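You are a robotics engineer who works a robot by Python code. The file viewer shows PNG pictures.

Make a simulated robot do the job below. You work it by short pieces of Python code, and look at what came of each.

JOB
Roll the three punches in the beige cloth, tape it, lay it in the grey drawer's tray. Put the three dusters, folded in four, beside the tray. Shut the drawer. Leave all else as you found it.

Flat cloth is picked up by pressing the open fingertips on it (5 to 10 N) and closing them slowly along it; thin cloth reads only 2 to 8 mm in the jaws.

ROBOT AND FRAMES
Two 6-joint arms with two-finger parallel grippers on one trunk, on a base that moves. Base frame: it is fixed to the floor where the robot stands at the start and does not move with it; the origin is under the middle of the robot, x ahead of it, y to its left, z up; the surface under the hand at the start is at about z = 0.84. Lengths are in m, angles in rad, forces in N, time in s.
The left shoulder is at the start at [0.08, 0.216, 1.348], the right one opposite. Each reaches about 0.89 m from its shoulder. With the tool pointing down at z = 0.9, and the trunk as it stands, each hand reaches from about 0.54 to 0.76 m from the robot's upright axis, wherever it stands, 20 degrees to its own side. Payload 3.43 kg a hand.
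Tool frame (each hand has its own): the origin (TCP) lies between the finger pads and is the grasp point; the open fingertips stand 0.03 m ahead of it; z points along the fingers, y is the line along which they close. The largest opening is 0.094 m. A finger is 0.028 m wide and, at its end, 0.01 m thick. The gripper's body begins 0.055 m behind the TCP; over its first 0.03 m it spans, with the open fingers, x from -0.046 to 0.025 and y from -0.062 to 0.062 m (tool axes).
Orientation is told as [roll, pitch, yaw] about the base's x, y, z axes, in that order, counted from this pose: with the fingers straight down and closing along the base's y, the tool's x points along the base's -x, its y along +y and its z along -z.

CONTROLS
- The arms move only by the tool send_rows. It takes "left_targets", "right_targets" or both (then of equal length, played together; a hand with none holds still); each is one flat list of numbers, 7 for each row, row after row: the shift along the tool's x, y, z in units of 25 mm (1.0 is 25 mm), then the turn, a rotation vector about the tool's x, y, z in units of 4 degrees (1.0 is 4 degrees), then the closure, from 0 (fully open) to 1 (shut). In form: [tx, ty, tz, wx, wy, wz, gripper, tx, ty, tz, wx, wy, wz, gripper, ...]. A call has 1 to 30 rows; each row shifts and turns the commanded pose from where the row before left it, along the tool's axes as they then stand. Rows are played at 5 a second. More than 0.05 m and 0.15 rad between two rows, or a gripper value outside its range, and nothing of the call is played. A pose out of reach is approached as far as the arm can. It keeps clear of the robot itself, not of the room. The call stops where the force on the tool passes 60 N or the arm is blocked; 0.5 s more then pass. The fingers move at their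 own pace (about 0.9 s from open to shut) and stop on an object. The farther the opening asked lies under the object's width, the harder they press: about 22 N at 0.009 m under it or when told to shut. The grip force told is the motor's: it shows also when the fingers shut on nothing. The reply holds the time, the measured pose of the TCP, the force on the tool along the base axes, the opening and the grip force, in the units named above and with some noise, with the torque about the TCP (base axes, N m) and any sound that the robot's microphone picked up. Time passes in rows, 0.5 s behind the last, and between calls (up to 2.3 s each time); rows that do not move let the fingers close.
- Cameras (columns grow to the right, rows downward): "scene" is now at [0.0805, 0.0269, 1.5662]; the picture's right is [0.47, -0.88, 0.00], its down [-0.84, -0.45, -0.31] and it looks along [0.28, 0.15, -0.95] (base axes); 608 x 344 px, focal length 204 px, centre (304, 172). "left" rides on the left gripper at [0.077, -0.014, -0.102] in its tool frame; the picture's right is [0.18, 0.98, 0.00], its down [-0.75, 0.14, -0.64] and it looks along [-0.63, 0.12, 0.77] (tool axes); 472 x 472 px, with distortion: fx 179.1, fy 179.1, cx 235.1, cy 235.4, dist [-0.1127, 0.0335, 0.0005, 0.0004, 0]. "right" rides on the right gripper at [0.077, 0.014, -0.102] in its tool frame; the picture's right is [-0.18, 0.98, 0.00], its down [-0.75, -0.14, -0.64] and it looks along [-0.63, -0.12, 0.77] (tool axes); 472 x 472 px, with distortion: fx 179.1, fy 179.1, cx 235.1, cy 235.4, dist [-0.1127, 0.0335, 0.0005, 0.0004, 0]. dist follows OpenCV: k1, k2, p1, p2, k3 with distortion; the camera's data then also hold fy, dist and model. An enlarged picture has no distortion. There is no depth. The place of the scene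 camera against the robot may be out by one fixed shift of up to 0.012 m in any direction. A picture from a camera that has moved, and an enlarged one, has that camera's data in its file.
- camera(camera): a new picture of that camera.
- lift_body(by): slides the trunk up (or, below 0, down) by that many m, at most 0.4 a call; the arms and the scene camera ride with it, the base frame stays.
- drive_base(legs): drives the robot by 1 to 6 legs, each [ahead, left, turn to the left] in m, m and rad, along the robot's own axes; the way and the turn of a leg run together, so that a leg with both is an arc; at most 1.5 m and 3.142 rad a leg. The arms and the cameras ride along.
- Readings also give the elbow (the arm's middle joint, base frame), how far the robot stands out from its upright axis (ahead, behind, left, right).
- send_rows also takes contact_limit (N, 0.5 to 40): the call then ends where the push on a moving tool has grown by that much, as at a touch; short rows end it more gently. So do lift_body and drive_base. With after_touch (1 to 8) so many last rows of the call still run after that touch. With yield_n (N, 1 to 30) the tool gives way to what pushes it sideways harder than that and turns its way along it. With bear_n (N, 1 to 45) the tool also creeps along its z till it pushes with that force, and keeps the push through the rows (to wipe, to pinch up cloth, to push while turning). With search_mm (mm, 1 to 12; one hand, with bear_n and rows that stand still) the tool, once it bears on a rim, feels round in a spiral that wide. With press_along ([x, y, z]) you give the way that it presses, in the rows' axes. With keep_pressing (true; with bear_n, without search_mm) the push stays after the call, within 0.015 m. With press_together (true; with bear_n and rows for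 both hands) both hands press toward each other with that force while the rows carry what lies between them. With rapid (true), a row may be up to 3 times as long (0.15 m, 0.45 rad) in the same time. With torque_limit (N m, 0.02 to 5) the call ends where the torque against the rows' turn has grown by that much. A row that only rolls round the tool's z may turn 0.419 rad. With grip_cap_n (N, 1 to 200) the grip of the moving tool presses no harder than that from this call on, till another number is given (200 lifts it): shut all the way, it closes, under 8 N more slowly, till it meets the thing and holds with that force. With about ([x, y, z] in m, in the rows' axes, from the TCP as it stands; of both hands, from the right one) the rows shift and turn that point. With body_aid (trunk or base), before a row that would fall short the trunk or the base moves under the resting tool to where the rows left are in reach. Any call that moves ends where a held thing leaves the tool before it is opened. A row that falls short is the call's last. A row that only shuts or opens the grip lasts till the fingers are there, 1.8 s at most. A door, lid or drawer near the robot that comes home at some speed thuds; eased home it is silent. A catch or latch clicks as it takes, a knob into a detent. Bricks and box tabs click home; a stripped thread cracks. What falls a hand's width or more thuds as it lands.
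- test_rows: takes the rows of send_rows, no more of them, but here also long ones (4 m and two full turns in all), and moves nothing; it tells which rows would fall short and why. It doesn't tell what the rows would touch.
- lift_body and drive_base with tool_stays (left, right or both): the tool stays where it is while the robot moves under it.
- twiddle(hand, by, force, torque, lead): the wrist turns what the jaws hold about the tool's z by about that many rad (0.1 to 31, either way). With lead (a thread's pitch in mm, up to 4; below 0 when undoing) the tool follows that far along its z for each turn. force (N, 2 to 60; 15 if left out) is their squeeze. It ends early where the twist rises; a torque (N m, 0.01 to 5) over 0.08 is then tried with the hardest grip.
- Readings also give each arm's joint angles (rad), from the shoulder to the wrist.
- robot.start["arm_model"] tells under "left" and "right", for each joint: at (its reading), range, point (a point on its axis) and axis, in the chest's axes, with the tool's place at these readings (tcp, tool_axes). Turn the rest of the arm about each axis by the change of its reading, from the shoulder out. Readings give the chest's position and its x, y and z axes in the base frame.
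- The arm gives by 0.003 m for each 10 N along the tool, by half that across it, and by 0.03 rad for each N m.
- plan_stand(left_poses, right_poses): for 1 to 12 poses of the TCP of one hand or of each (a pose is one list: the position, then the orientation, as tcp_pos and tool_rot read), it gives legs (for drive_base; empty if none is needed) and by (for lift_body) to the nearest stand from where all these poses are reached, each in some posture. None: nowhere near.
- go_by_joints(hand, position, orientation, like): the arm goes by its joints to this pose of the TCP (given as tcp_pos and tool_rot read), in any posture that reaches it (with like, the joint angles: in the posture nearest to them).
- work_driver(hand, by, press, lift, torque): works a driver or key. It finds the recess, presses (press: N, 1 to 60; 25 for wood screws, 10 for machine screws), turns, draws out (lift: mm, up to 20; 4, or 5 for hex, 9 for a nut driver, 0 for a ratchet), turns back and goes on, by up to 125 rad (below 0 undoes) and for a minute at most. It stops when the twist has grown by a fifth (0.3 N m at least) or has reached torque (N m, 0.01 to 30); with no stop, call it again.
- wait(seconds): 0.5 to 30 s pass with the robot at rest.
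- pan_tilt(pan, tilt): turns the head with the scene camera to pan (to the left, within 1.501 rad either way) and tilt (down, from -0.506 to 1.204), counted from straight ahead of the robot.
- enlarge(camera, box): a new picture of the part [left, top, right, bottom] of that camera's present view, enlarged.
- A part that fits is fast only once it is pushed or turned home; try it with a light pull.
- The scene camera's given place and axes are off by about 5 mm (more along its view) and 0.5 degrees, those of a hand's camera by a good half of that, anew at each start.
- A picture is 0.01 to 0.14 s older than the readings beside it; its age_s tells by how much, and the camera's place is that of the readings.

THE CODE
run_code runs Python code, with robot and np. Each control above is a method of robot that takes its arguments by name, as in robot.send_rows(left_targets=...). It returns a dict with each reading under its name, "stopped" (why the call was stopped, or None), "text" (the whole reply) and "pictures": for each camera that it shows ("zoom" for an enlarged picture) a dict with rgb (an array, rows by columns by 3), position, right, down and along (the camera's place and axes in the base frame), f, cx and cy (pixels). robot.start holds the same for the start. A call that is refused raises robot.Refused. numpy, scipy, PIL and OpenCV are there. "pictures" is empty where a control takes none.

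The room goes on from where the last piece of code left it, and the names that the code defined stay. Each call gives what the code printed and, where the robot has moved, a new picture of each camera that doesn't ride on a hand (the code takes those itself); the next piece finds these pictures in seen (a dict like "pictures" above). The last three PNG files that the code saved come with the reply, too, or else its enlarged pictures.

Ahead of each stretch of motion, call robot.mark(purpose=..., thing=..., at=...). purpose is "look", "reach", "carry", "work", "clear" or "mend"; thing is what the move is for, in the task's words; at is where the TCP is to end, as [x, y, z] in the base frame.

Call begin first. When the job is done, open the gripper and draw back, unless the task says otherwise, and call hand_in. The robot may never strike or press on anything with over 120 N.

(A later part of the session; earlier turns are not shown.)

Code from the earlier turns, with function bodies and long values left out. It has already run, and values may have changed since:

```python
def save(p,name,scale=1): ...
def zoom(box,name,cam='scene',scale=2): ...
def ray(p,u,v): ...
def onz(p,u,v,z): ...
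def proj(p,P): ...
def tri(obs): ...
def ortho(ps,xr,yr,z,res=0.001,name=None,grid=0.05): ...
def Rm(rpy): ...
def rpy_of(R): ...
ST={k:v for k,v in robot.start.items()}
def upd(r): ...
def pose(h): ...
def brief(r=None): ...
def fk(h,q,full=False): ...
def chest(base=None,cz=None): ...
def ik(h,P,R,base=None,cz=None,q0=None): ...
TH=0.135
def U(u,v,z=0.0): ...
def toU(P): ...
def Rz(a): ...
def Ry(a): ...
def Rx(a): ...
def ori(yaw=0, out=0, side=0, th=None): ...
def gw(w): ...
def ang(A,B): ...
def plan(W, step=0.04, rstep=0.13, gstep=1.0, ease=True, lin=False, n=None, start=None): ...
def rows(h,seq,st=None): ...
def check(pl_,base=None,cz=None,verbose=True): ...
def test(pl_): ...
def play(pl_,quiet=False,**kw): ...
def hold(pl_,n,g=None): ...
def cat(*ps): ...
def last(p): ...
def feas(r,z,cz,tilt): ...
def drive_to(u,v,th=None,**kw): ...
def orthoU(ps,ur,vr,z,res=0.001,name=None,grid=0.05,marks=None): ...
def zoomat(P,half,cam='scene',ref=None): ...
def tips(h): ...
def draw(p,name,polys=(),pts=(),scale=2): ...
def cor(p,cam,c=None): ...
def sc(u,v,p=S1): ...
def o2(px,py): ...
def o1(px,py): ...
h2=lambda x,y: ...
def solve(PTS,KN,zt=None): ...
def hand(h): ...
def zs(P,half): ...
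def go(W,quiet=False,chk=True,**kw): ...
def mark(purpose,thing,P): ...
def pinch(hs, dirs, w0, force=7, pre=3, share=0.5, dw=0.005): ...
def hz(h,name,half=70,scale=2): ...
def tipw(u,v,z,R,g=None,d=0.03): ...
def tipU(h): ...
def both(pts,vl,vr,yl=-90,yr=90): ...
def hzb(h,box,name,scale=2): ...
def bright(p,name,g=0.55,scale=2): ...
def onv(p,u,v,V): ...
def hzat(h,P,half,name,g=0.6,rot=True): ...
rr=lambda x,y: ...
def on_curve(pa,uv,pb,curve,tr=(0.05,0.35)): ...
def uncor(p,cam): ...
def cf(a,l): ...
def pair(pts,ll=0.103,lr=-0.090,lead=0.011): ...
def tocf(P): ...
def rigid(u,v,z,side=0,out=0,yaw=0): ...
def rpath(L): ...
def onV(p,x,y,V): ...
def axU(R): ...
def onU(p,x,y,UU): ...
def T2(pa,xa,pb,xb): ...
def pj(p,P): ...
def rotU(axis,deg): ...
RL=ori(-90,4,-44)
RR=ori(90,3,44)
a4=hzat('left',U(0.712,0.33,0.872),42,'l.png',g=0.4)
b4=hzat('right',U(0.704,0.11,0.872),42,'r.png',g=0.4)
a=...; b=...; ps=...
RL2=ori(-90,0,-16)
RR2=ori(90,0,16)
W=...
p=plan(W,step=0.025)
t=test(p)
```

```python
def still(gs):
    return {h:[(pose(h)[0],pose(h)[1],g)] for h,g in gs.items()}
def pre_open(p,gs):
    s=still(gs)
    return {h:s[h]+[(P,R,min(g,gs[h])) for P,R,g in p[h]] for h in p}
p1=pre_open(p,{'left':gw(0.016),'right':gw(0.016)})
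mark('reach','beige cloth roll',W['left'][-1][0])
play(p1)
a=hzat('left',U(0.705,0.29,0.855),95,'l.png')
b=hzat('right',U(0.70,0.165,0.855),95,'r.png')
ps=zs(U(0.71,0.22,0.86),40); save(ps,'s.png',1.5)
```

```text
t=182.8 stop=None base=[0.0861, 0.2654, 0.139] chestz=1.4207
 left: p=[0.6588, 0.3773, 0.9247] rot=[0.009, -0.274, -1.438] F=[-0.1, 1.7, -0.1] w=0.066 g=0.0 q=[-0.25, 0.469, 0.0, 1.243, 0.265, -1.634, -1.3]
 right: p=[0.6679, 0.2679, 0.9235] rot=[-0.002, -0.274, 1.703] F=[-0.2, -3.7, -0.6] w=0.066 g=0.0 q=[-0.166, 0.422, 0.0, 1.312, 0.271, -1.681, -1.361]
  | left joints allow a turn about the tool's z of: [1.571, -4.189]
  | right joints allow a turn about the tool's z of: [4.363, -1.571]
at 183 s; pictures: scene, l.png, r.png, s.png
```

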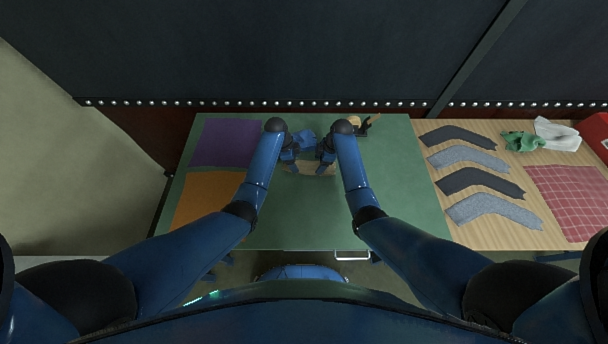

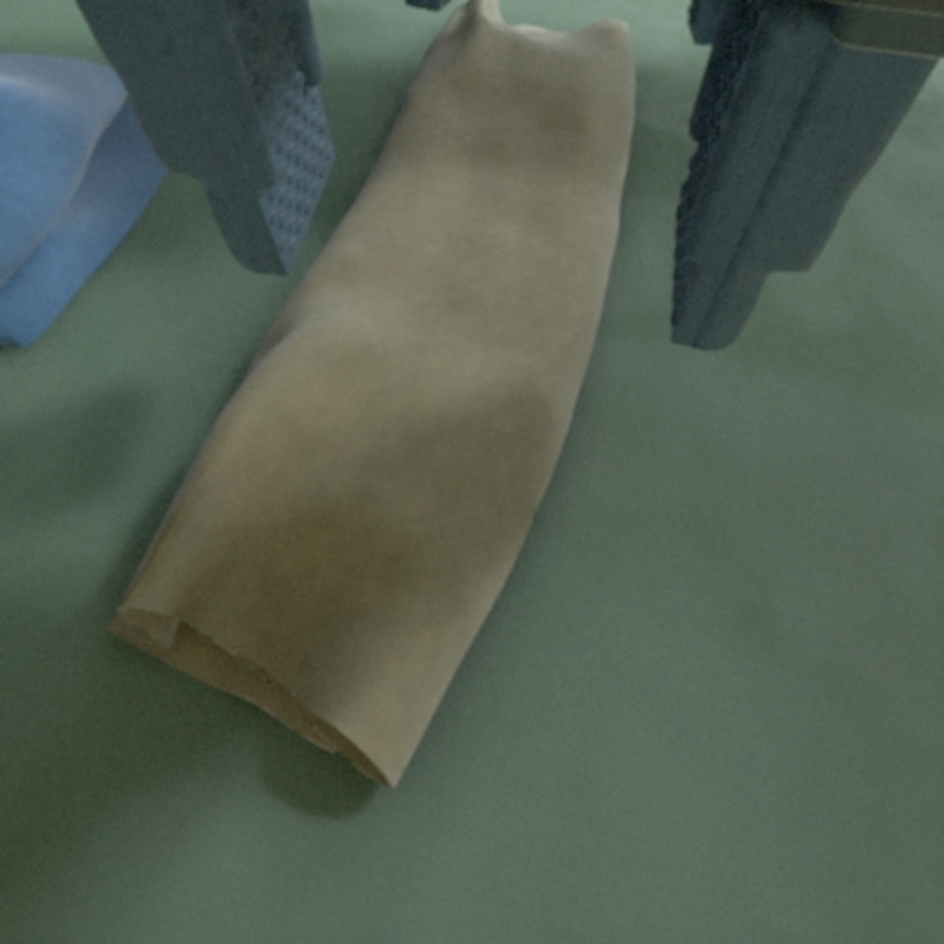

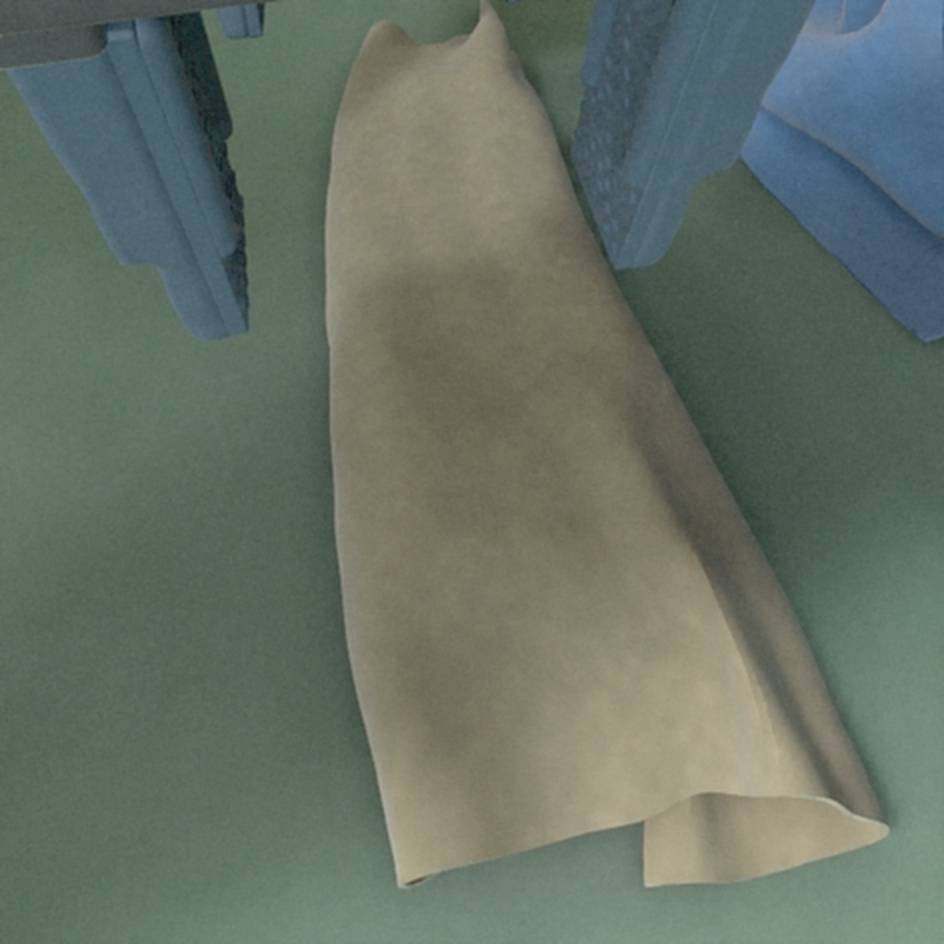

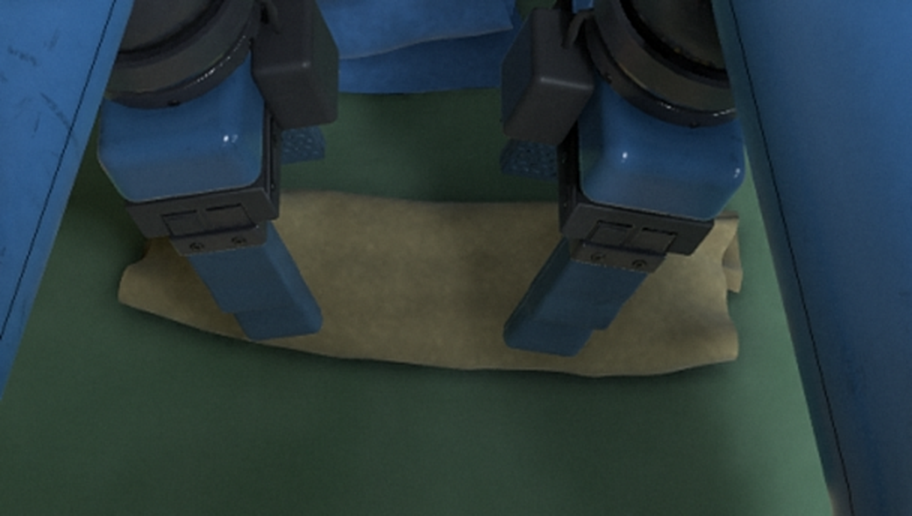

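```python
import cv2
from PIL import Image
from scipy.ndimage import gaussian_filter, map_coordinates
def projN(p,Ps):
    # vectorised pinhole(+distortion) projection, same calibrated data as proj()
    d=Ps-np.array(p['position']); x=d@np.array(p['right']); y=d@np.array(p['down']); z=d@np.array(p['along'])
    x=x/z; y=y/z
    if 'dist' in p and p['dist'] is not None:
        k1,k2,p1,p2,k3=p['dist']; r2=x*x+y*y; f=1+k1*r2+k2*r2*r2+k3*r2**3
        x,y=x*f+2*p1*x*y+p2*(r2+2*x*x), y*f+p1*(r2+2*y*y)+2*p2*x*y
    return p['cx']+p['f']*x, p['cy']+p.get('fy',p['f'])*y
Pq=U(0.7,0.22,0.86); print(proj(a,Pq),projN(a,Pq[None]))
def Ugrid(us,vs,z):
    uu,vv=np.meshgrid(us,vs,indexing='ij'); c,s=np.cos(TH),np.sin(TH)
    O=U(0,0,0)
    return np.stack([O[0]+c*uu-s*vv,O[1]+s*uu+c*vv,np.full(uu.shape,z)],-1)
def samp(p,G):
    x,y=projN(p,G.reshape(-1,3)); g=p['rgb'].astype(float).mean(2)
    return map_coordinates(g,[y,x],order=1,cval=np.nan).reshape(G.shape[:2])
def sweep(pics,ur,vr,zs_,res=0.0005,s1=1.5,s2=10,win=9):
    us=np.arange(ur[1],ur[0],-res); vs=np.arange(vr[1],vr[0],-res); S=[]
    for z in zs_:
        G=Ugrid(us,vs,z); I=[]
        for p in pics:
            im=np.log(np.nan_to_num(samp(p,G),nan=100)+5); im=gaussian_filter(im,s1)-gaussian_filter(im,s2); I.append(np.clip(im,-0.03,0.03))
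        sc=0;n=0
        for i in range(len(I)):
            for j in range(i+1,len(I)):
                sc=sc+gaussian_filter(I[i]*I[j],win)/np.sqrt(gaussian_filter(I[i]**2,win)*gaussian_filter(I[j]**2,win)+1e-12); n+=1
        S.append(sc/n)
    S=np.array(S); return us,vs,np.array(zs_)[S.argmax(0)],S.max(0)
a5=hzat('left',U(0.71,0.235,0.86),50,'l.png'); b5=hzat('right',U(0.71,0.225,0.86),50,'r.png')
us,vs,H,Sm=sweep([a5,b5],(0.66,0.77),(0.17,0.29),np.arange(0.84,0.885,0.001))
for v in (0.26,0.245,0.23,0.215,0.20):
    j=np.argmin(abs(vs-v)); print(v,[(round(u,3),int(round((H[np.argmin(abs(us-u)),j]-0.84)*1000)),round(Sm[np.argmin(abs(us-u)),j],1)) for u in np.arange(0.68,0.755,0.007)])
```

```text
[[203.604 373.565]] (array([203.604]), array([373.565]))
0.26 [(np.float64(0.68), 10, np.float64(0.9)), (np.float64(0.687), 11, np.float64(0.9)), (np.float64(0.694), 18, np.float64(0.6)), (np.float64(0.701), 34, np.float64(0.6)), (np.float64(0.708), 21, np.float64(0.6)), (np.float64(0.715), 21, np.float64(0.8)), (np.float64(0.722), 44, np.float64(0.9)), (np.float64(0.729), 44, np.float64(1.0)), (np.float64(0.736), 43, np.float64(0.9)), (np.float64(0.743), 5, np.float64(0.8)), (np.float64(0.75), 1, np.float64(0.9))]
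0.245 [(np.float64(0.68), 13, np.float64(0.9)), (np.float64(0.687), 10, np.float64(0.9)), (np.float64(0.694), 17, np.float64(0.7)), (np.float64(0.701), 43, np.float64(0.5)), (np.float64(0.708), 11, np.float64(0.5)), (np.float64(0.715), 20, np.float64(0.6)), (np.float64(0.722), 44, np.float64(0.8)), (np.float64(0.729), 36, np.float64(0.9)), (np.float64(0.736), 28, np.float64(0.9)), (np.float64(0.743), 22, np.float64(0.9)), (np.float64(0.75), 21, np.float64(0.7))]
0.23 [(np.float64(0.68), 14, np.float64(0.9)), (np.float64(0.687), 17, np.float64(0.9)), (np.float64(0.694), 18, np.float64(0.8)), (np.float64(0.701), 18, np.float64(0.6)), (np.float64(0.708), 9, np.float64(0.7)), (np.float64(0.715), 45, np.float64(0.8)), (np.float64(0.722), 45, np.float64(0.9)), (np.float64(0.729), 20, np.float64(0.8)), (np.float64(0.736), 25, np.float64(0.9)), (np.float64(0.743), 24, np.float64(0.8)), (np.float64(0.75), 18, np.float64(0.2))]
0.215 [(np.float64(0.68), 19, np.float64(0.9)), (np.float64(0.687), 18, np.float64(0.9)), (np.float64(0.694), 19, np.float64(0.8)), (np.float64(0.701), 19, np.float64(0.8)), (np.float64(0.708), 19, np.float64(0.9)), (np.float64(0.715), 19, np.float64(0.8)), (np.float64(0.722), 19, np.float64(0.9)), (np.float64(0.729), 34, np.float64(0.9)), (np.float64(0.736), 33, np.float64(0.9)), (np.float64(0.743), 0, np.float64(0.7)), (np.float64(0.75), 43, np.float64(0.4))]
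0.2 [(np.float64(0.68), 18, np.float64(0.9)), (np.float64(0.687), 41, np.float64(0.8)), (np.float64(0.694), 19, np.float64(0.8)), (np.float64(0.701), 19, np.float64(0.8)), (np.float64(0.708), 19, np.float64(0.8)), (np.float64(0.715), 19, np.float64(0.8)), (np.float64(0.722), 20, np.float64(0.7)), (np.float64(0.729), 20, np.float64(0.8)), (np.float64(0.736), 18, np.float64(0.8)), (np.float64(0.743), 1, np.float64(0.8)), (np.float64(0.75), 8, np.float64(0.8))]
at 183 s; pictures: l.png, r.png
```

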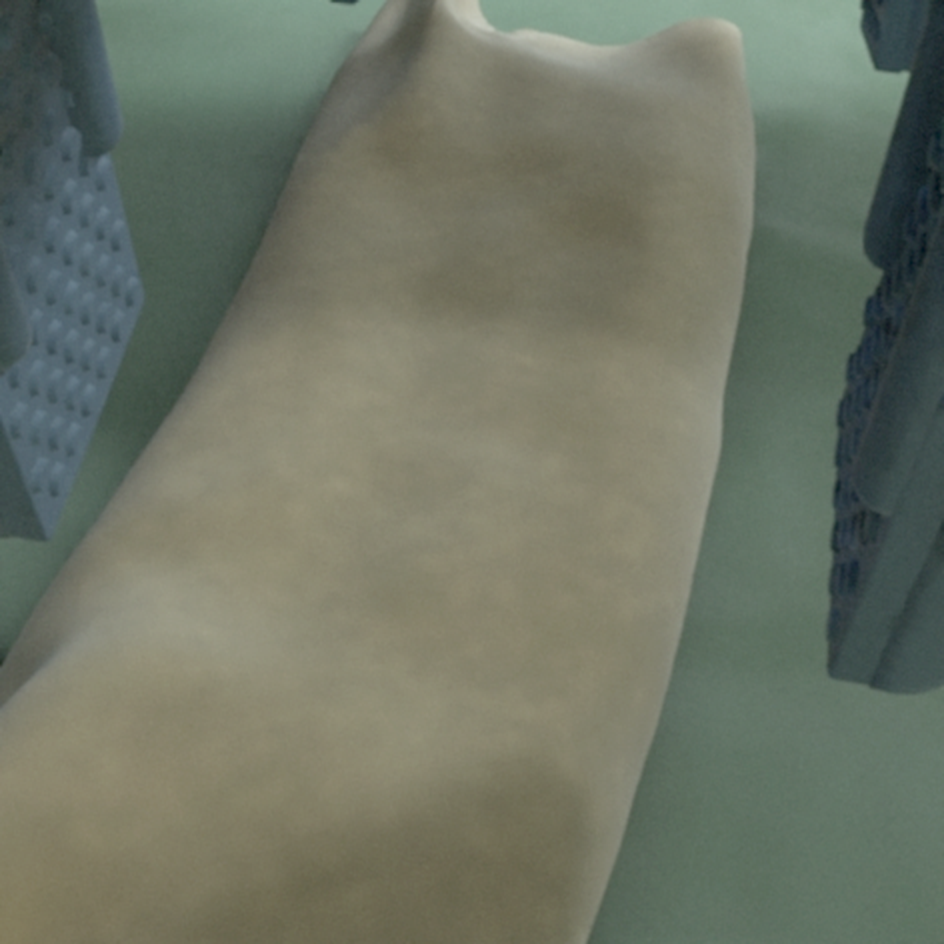

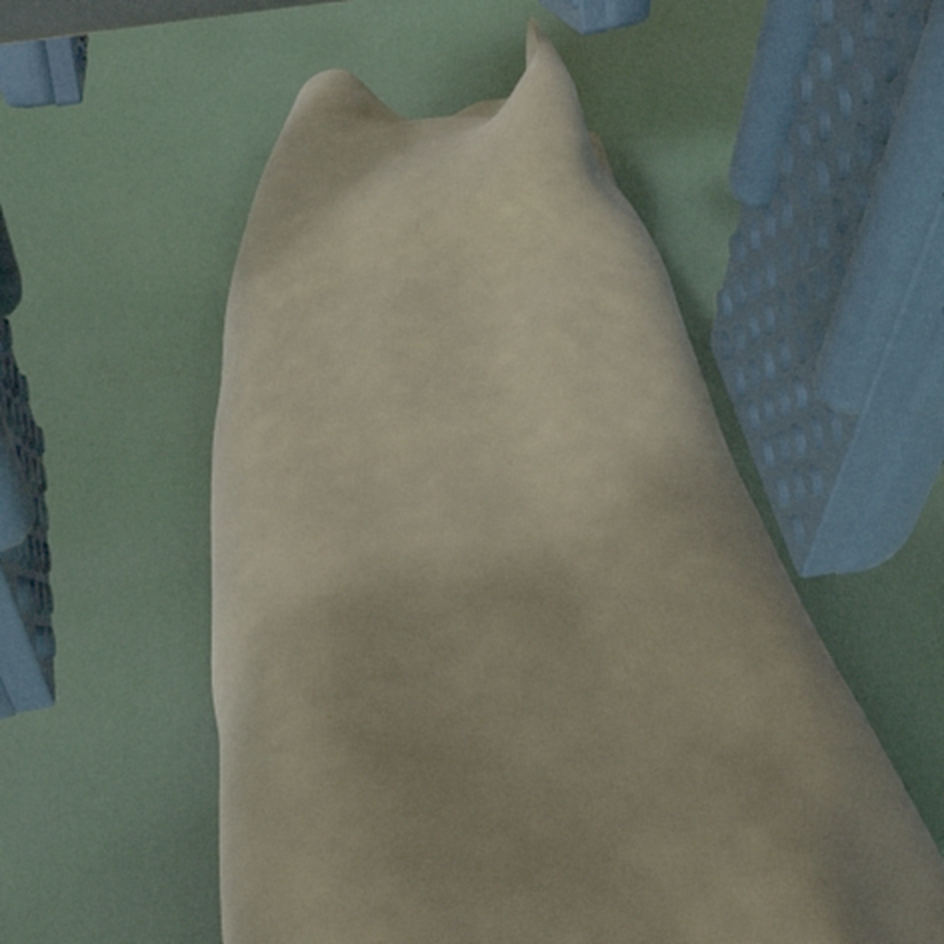

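```python
for x,y,z in [(112,628,0.843),(125,608,0.852),(180,620,0.862),(165,520,0.848),(220,415,0.85),(395,785,0.855),(340,750,0.842)]:
    print('L',x,y,toU(onz(a,*rr(x,y),z)))
for x,y,z in [(888,830,0.847),(780,790,0.858),(830,700,0.847),(760,560,0.848),(647,885,0.842),(400,885,0.85)]:
    print('R',x,y,toU(onz(b,*rr(x,y),z)))
RL=ori(-90,3,-32); RR=ori(90,3,32)
W={'left':[tipw(0.735,0.32,0.888,ori(-90,2,-28),gw(0.04)),tipw(0.752,0.33,0.872,RL,gw(0.026)),tipw(0.752,0.326,0.8515,RL,gw(0.026))],
   'right':[tipw(0.725,0.125,0.888,ori(90,2,28),gw(0.04)),tipw(0.742,0.11,0.872,RR,gw(0.028)),tipw(0.742,0.114,0.8515,RR,gw(0.028))]}
p=plan(W,step=0.02)
c=check(p); t=test(p)
```

```text
L 112 628 [0.758 0.331 0.843]
L 125 608 [0.754 0.331 0.852]
L 180 620 [0.74  0.335 0.862]
L 165 520 [0.757 0.314 0.848]
L 220 415 [0.756 0.293 0.85 ]
L 395 785 [0.703 0.347 0.855]
L 340 750 [0.714 0.34  0.842]
R 888 830 [0.747 0.096 0.847]
R 780 790 [0.731 0.101 0.858]
R 830 700 [0.749 0.112 0.847]
R 760 560 [0.749 0.134 0.848]
R 647 885 [0.712 0.098 0.842]
R 400 885 [0.678 0.103 0.85 ]
left 8 rows; worst 0.0 qmin [-0.22  0.47  0.    0.8   0.29 -1.62 -1.64] qmax [-0.03  0.59  0.    1.23  0.57 -1.36 -1.32] elbow zmin 1.115
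right 8 rows; worst 0.0 qmin [-0.13  0.42  0.    0.88  0.3  -1.67 -1.72] qmax [ 0.1   0.55  0.    1.31  0.57 -1.45 -1.39] elbow zmin 1.105
every row is in reach
at 183 s; pictures: scene
```

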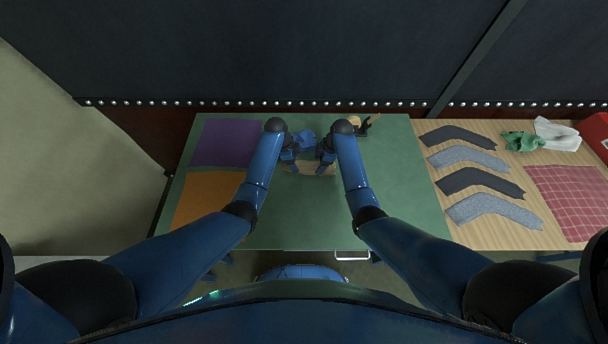

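```python
W={'left':[tipw(0.735,0.312,0.888,ori(-90,2,-28),gw(0.036)),tipw(0.754,0.322,0.872,RL,gw(0.024)),tipw(0.754,0.317,0.8515,RL,gw(0.024))],
   'right':[tipw(0.725,0.125,0.888,ori(90,2,28),gw(0.04)),tipw(0.742,0.11,0.872,RR,gw(0.028)),tipw(0.742,0.114,0.8515,RR,gw(0.028))]}
p=plan(W,step=0.02)
p=hold(p,1,{'left':1.0,'right':1.0})
mark('mend','far fold of the beige cloth',W['left'][-1][0])
play(p)
a=hzat('left',U(0.745,0.33,0.852),55,'l.png')
b=hzat('right',U(0.735,0.10,0.852),55,'r.png')
```

```text
t=186.1 stop=None base=[0.0861, 0.2653, 0.139] chestz=1.4208
 left: p=[0.7004, 0.4314, 0.8759] rot=[0.045, -0.56, -1.435] F=[0.4, 1.0, 2.0] w=0.0024 g=22.2 q=[-0.049, 0.607, 0.0, 0.778, 0.572, -1.344, -1.63]
 right: p=[0.7208, 0.1972, 0.8763] rot=[-0.049, -0.559, 1.707] F=[-2.4, -1.5, 1.6] w=0.002 g=22.3 q=[0.089, 0.55, 0.0, 0.88, 0.565, -1.449, -1.719]
  | left joints allow a turn about the tool's z of: [1.222, -4.538]
  | right joints allow a turn about the tool's z of: [4.712, -1.222]
at 186 s; pictures: scene, l.png, r.png
```

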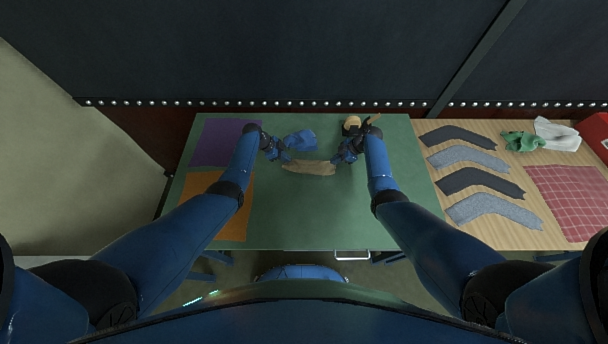

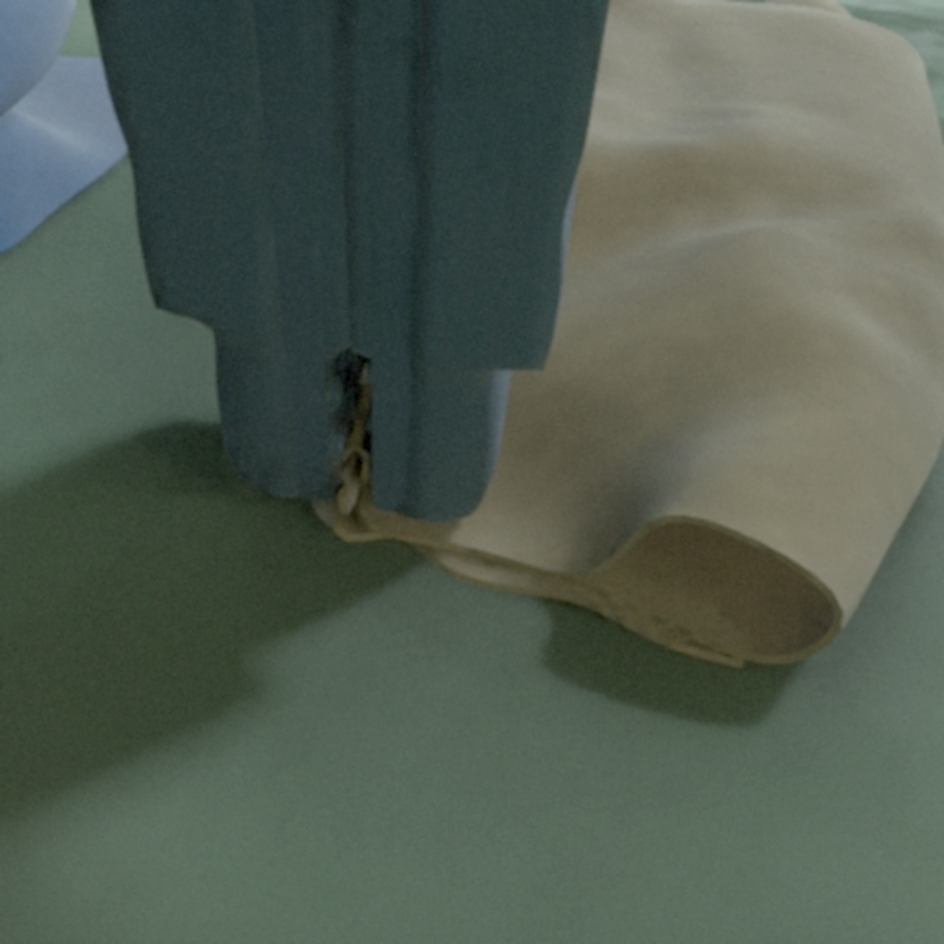

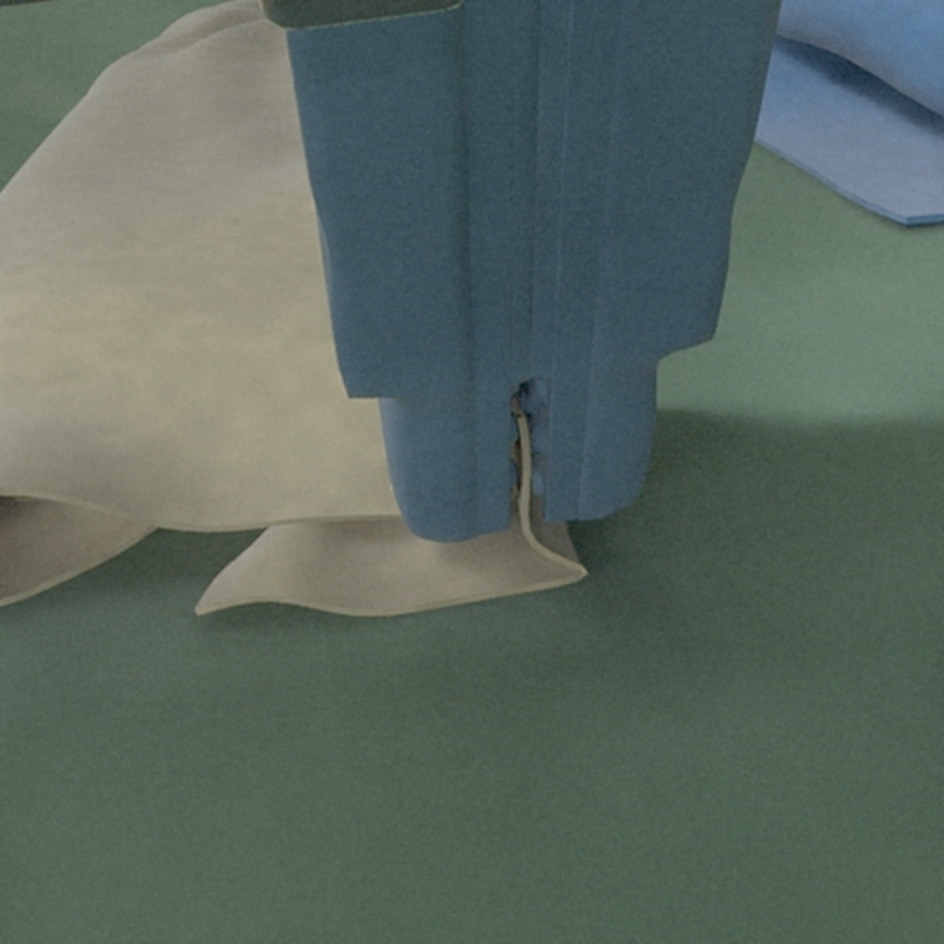

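```python
def two(u,z,out,vl=0.318,vr=0.112,side=30,g=1.0,du=0.0):
    return tipw(u+du,vl,z,ori(-90,out,-side),g), tipw(u-du,vr,z,ori(90,out,side),g)
def twoW(L,**kw):
    ws=[two(*x,**kw) if not isinstance(x[-1],dict) else two(*x[:-1],**{**kw,**x[-1]}) for x in L]
    return {'left':[w[0] for w in ws],'right':[w[1] for w in ws]}
W=twoW([(0.74,0.885,4,{'du':0.005}),(0.69,0.92,10,{'du':0.003}),(0.62,0.955,22)])
p=plan(W,step=0.022)
c=check(p); t=test(p)
if 'every row' in t['text']:
    play(p)
    a=hzat('left',U(0.68,0.31,0.88),110,'l.png')
    b=hzat('right',U(0.68,0.125,0.88),110,'r.png')
    ps=zs(U(0.69,0.22,0.87),50); save(ps,'s.png',1.5)
```

```text
left 10 rows; worst 0.0 qmin [-0.12 -0.03  0.    0.87  0.43 -1.56 -1.59] qmax [-0.05  0.58  0.    1.99  0.55 -1.39 -1.28] elbow zmin 1.058
right 10 rows; worst 0.0 qmin [ 0.08 -0.04  0.    0.96  0.52 -1.65 -1.69] qmax [ 0.1   0.53  0.    2.    0.55 -1.49 -1.46] elbow zmin 1.057
every row is in reach
t=188.6 stop=None base=[0.0861, 0.2653, 0.139] chestz=1.4208
 left: p=[0.5594, 0.41, 0.9787] rot=[0.381, -0.524, -1.433] F=[2.7, 2.5, -2.4] w=0.0024 g=22.1 q=[-0.126, -0.03, 0.0, 1.99, 0.429, -1.482, -1.276]
 right: p=[0.5904, 0.1794, 0.9785] rot=[-0.386, -0.522, 1.709] F=[-1.2, 1.3, -0.9] w=0.002 g=22.1 q=[0.099, -0.038, 0.0, 1.998, 0.52, -1.571, -1.461]
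  | left joints allow a turn about the tool's z of: [1.571, -4.189]
  | right joints allow a turn about the tool's z of: [4.363, -1.396]
at 189 s; pictures: scene, l.png, r.png, s.png
```

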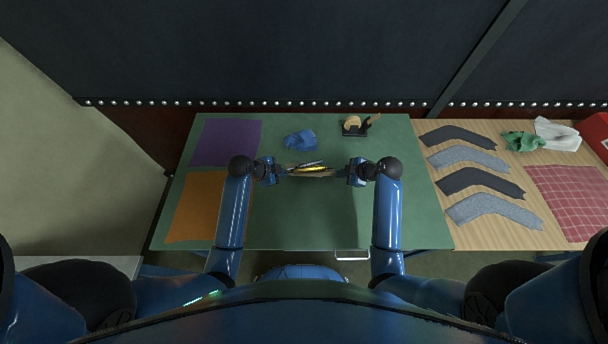

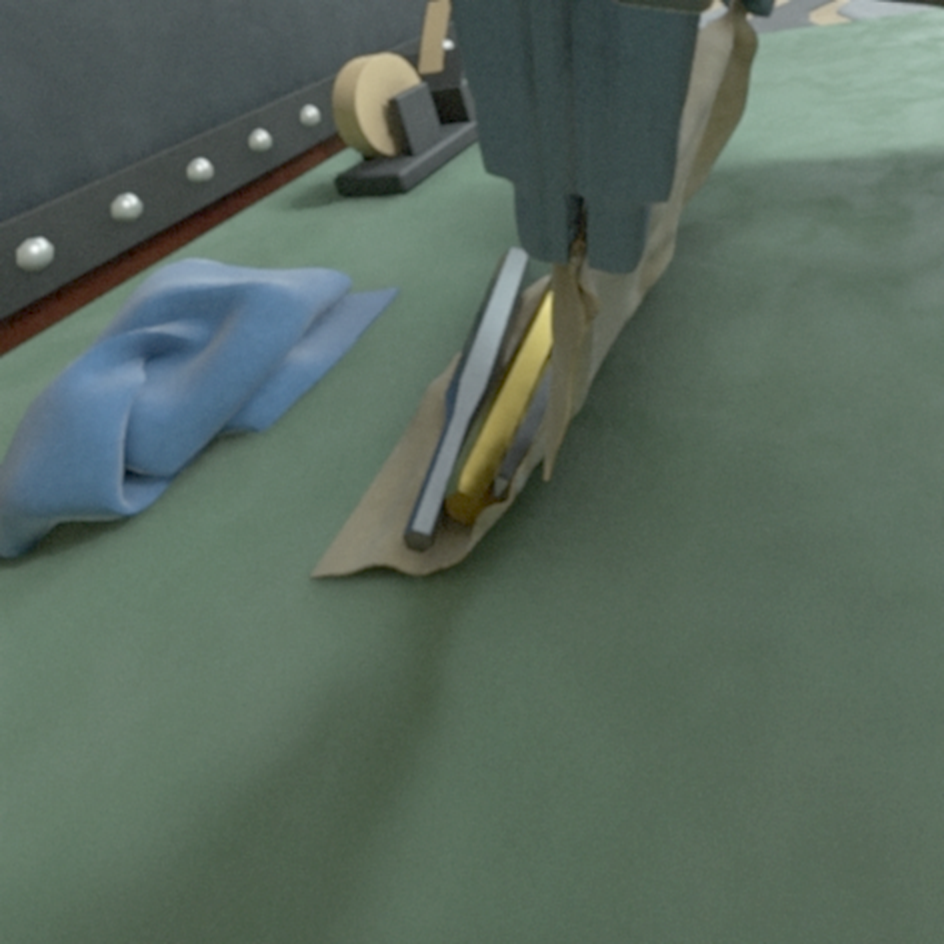

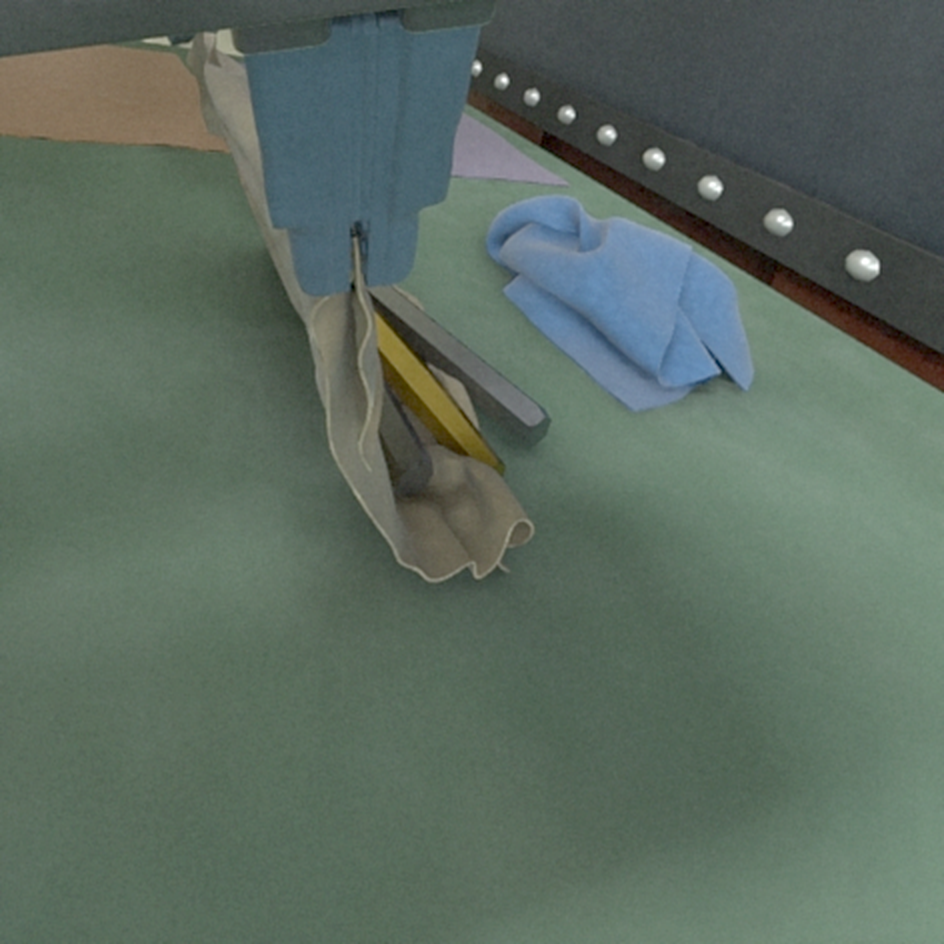

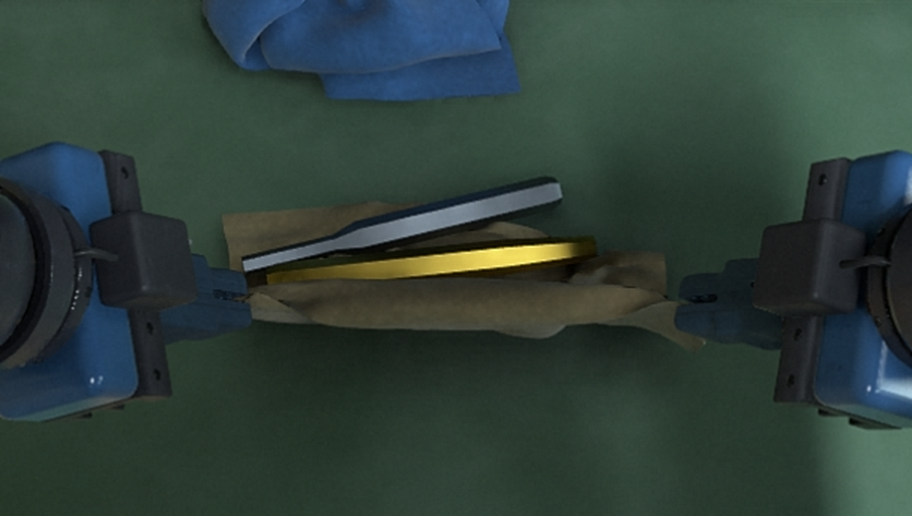

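```python
W=twoW([(0.585,1.01,28),(0.56,1.07,34),(0.56,1.115,38)])
p=plan(W,step=0.025)
c=check(p); t=test(p)
if 'every row' in t['text']:
    play(p)
    pl=hand('left'); pr=hand('right')
    a=hzat('left',U(0.59,0.27,0.95),150,'l.png')
    b=hzat('right',U(0.59,0.16,0.95),150,'r.png')
    ps=zs(U(0.66,0.22,0.90),60); save(ps,'s.png',1.5)
```

```text
left 9 rows; worst 0.0015 qmin [-0.26 -0.19  0.    2.04  0.23 -1.64 -1.26] qmax [-0.13 -0.05  0.    2.57  0.42 -1.48 -1.02] elbow zmin 1.057
  short right 8 0.0075 [ 0.09 -0.14  0.    2.57  0.48 -1.71 -1.23]
right 9 rows; worst 0.0075 qmin [ 0.09 -0.2   0.    2.05  0.47 -1.71 -1.45] qmax [ 0.11 -0.06  0.    2.57  0.52 -1.58 -1.23] elbow zmin 1.057
left hand would fall short: row 9 (row 9: joint 3 at its end (1 is at the shoulder); short by 0.007 m and 0.017 rad; the last pose is in reach with the trunk moved by 0.05 m; with body_aid the robot looks for a place from which the rows are in reach)
right hand would fall short: row 8, 9 (row 8: joint 3 at its end (1 is at the shoulder); short by 0.005 m and 0.0 rad; the last pose is in reach with the trunk moved by 0.05 m; with body_aid the robot looks for a place from which the rows are in reach)
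at 189 s; pictures: scene
```

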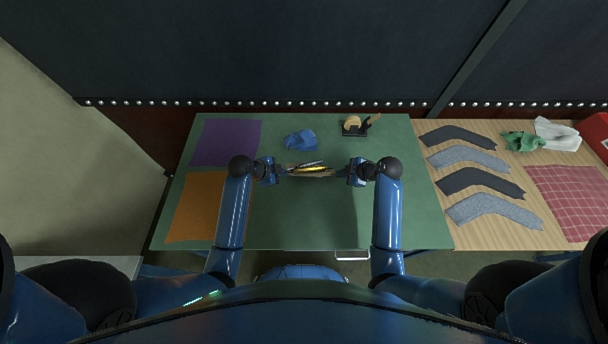

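```python
W=twoW([(0.595,1.01,28),(0.59,1.06,35),(0.60,1.11,42)])
p=plan(W,step=0.025)
c=check(p); t=test(p)
if 'every row' in t['text']:
    play(p)
    pl=hand('left'); pr=hand('right')
    a=hzat('left',U(0.61,0.27,0.95),150,'l.png')
    b=hzat('right',U(0.61,0.16,0.95),150,'r.png')
    ps=zs(U(0.66,0.22,0.90),60); save(ps,'s.png',1.5)
```

```text
left 8 rows; worst 0.0 qmin [-0.25 -0.13  0.    2.04  0.2  -1.53 -1.26] qmax [-0.13 -0.05  0.    2.47  0.42 -1.48 -1.04] elbow zmin 1.057
right 8 rows; worst 0.0 qmin [ 0.05 -0.15  0.    2.05  0.41 -1.6  -1.45] qmax [ 0.1  -0.06  0.    2.49  0.52 -1.58 -1.23] elbow zmin 1.057
every row is in reach
t=191.4 stop=None base=[0.0861, 0.2654, 0.139] chestz=1.4208
 left: p=[0.5298, 0.405, 1.1288] rot=[0.737, -0.52, -1.438] F=[1.7, 1.6, -1.5] w=0.0024 g=21.5 q=[-0.25, -0.094, 0.0, 2.473, 0.197, -1.524, -1.042]
 right: p=[0.5608, 0.1778, 1.1294] rot=[-0.733, -0.527, 1.702] F=[-4.3, 0.6, -2.1] w=0.002 g=22.2 q=[0.047, -0.117, 0.0, 2.499, 0.41, -1.587, -1.223]
  | left joints allow a turn about the tool's z of: [1.92, -4.014]
  | right joints allow a turn about the tool's z of: [4.189, -1.745]
at 193 s; pictures: scene, l.png, r.png, s.png
```

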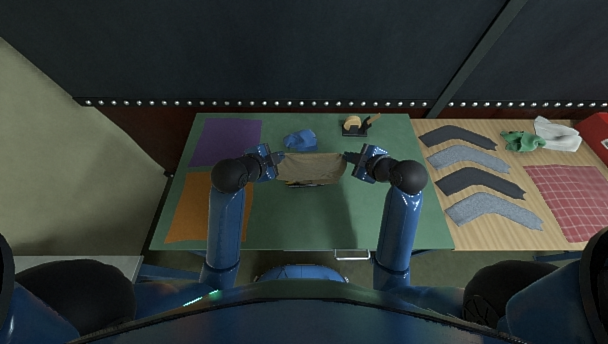

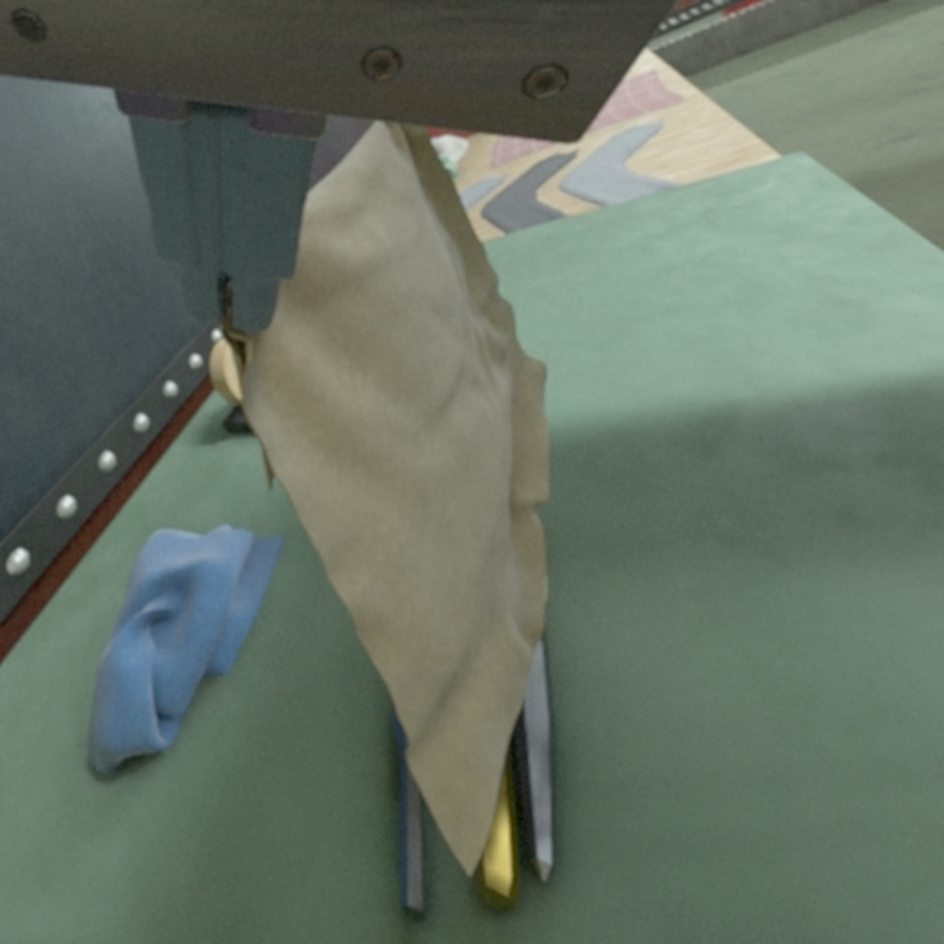

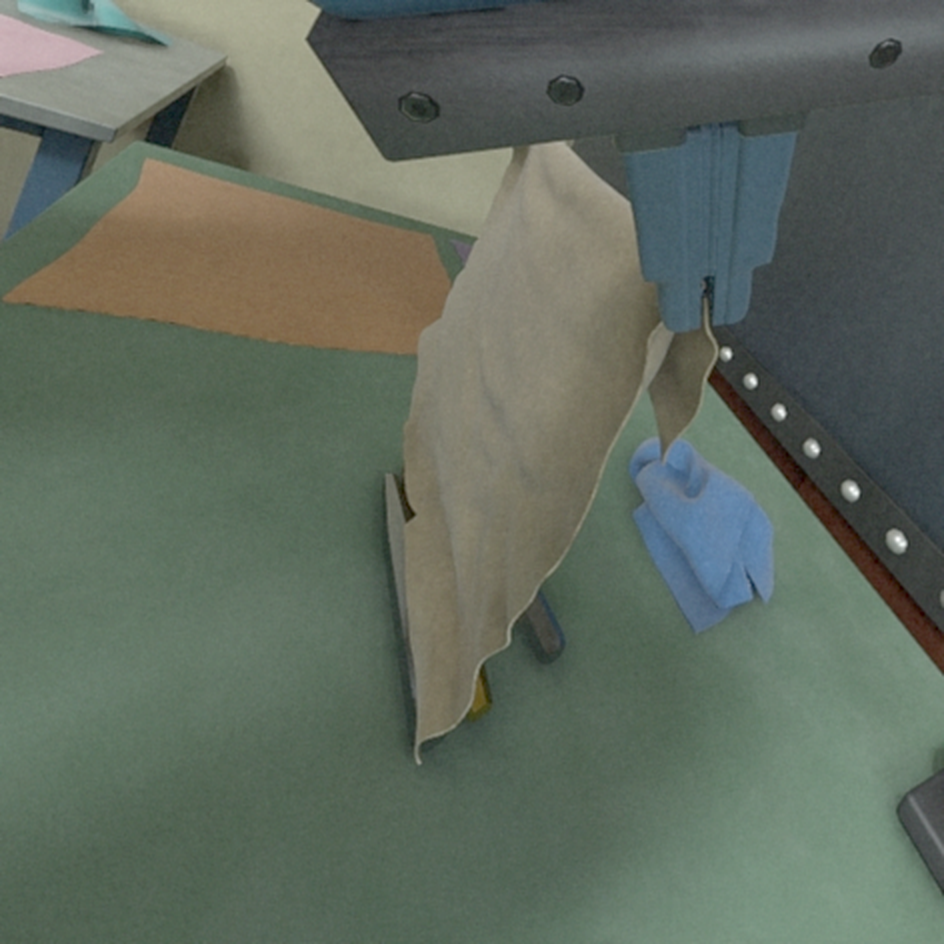

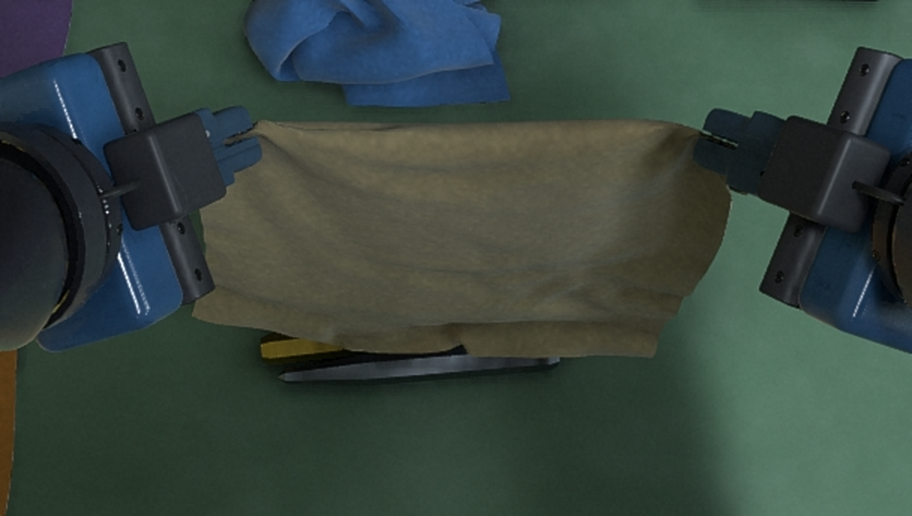

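```python
bright(pl,'l0.png',0.7); bright(pr,'r0.png',0.7)
print(toU(tri([(a,*rr(470,877)),(ps,195/1.5,315/1.5)])[0]), toU(tri([(b,*rr(420,765)),(ps,655/1.5,355/1.5)])[0]))
print(toU(tri([(a,*rr(270,487)),(a,*rr(270,487))])[0]) if False else '')
print(onV(b,*rr(665,460),0.10),onV(a,*rr(270,487),0.335))
print(ST['stands out'],ST['trunk travel left (down, up)'])
```

```text
[0.607 0.351 0.934] [0.595 0.112 0.92 ]

[0.613 0.1   1.057] [0.613 0.335 1.051]
[0.49, 0.39, 0.36, 0.38] [-0.752, 0.088]
at 193 s; pictures: l0.png, r0.png
```

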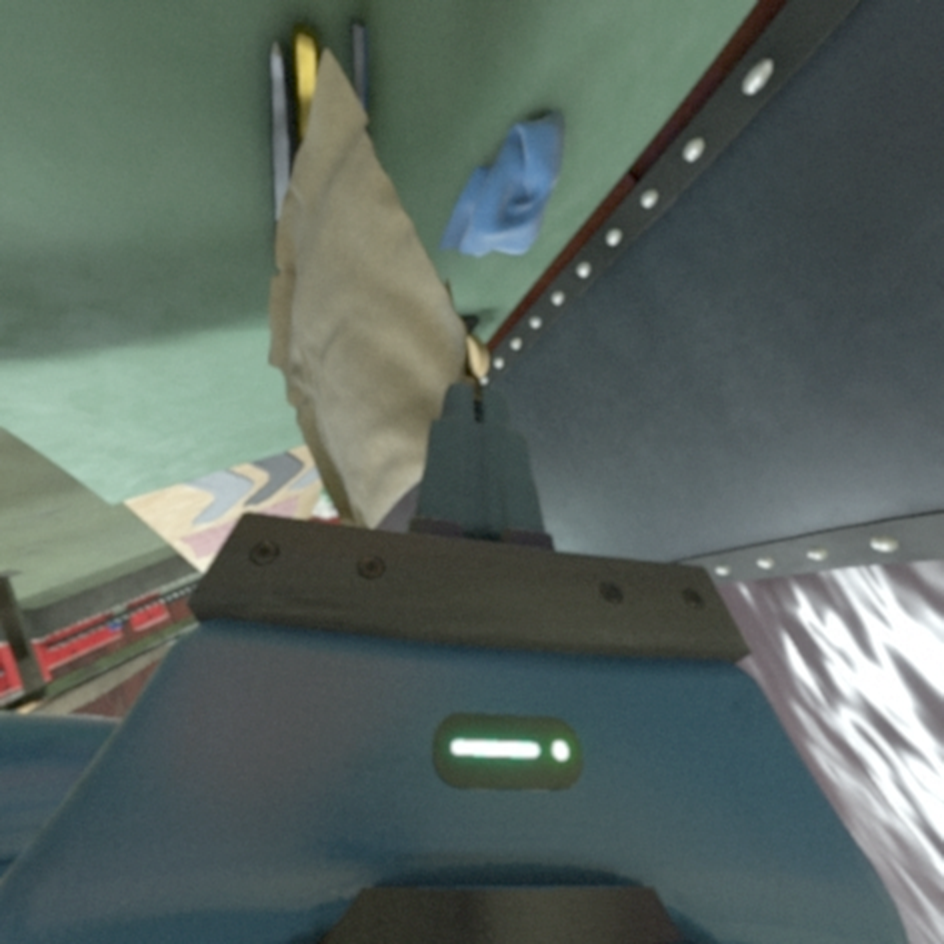

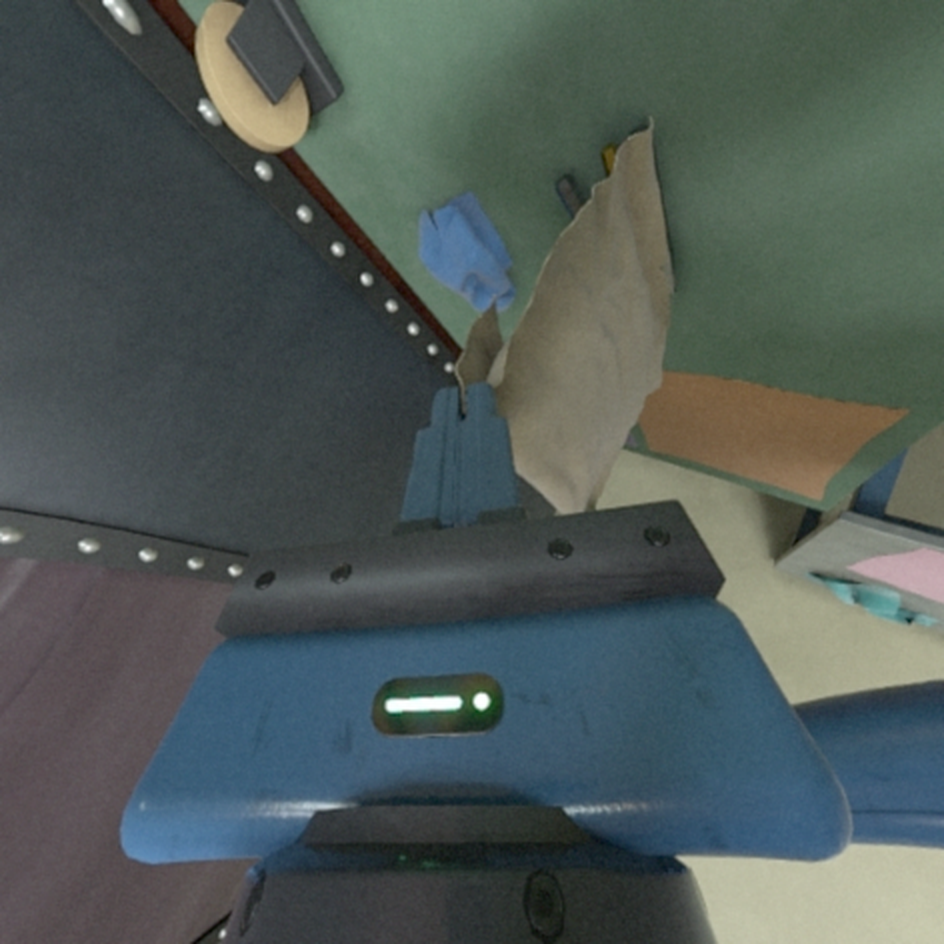

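```python
pf=robot.enlarge(camera='scene',box=[230,225,450,300])['pictures']['zoom']
pf=cor(pf,'scene') if 'cal' not in pf else pf
bright(pf,'s.png',0.55,1.5)
print(pf['rgb'].shape)
```

```text
(344, 608, 3)
at 195 s; pictures: s.png
```

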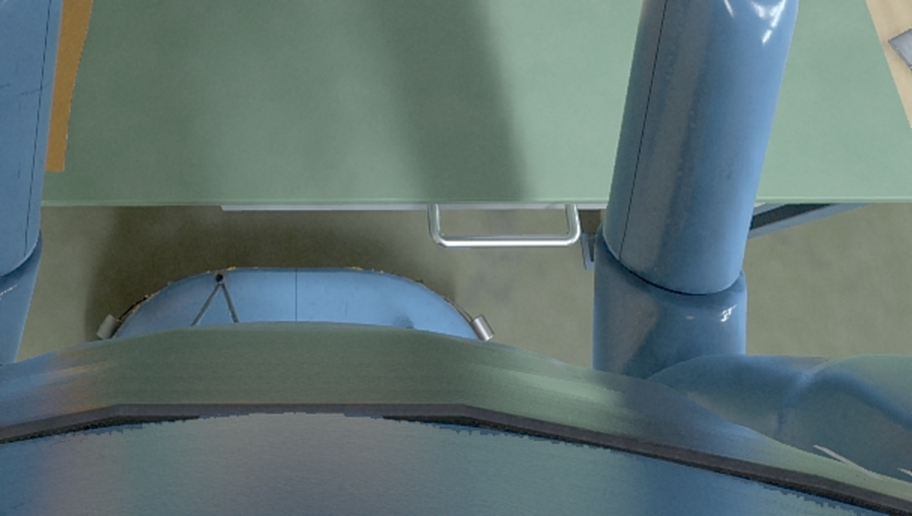

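```python
for x,y,z in [(586,266,0.02),(586,234,0.02),(296,268,0.25),(296,268,0.15),(485,328,0.25),(108,326,0.25),(485,328,0.15),(432,243,0.75),(578,243,0.75),(224,208,0.80),(760,205,0.80),(500,204,0.84)]:
    print(x,y,z,toU(onz(pf,x/1.5,y/1.5,z)))
```

```text
586 266 0.02 [ 0.392 -0.259  0.02 ]
586 234 0.02 [ 0.445 -0.268  0.02 ]
296 268 0.25 [0.365 0.251 0.25 ]
296 268 0.15 [0.374 0.251 0.15 ]
485 328 0.25 [ 0.286 -0.026  0.25 ]
108 326 0.25 [0.286 0.524 0.25 ]
485 328 0.15 [ 0.29  -0.046  0.15 ]
432 243 0.75 [0.34  0.118 0.75 ]
578 243 0.75 [ 0.341 -0.026  0.75 ]
224 208 0.8 [0.364 0.319 0.8  ]
760 205 0.8 [ 0.369 -0.189  0.8  ]
500 204 0.84 [0.362 0.067 0.84 ]
at 195 s; pictures: none, as the robot has not moved
```

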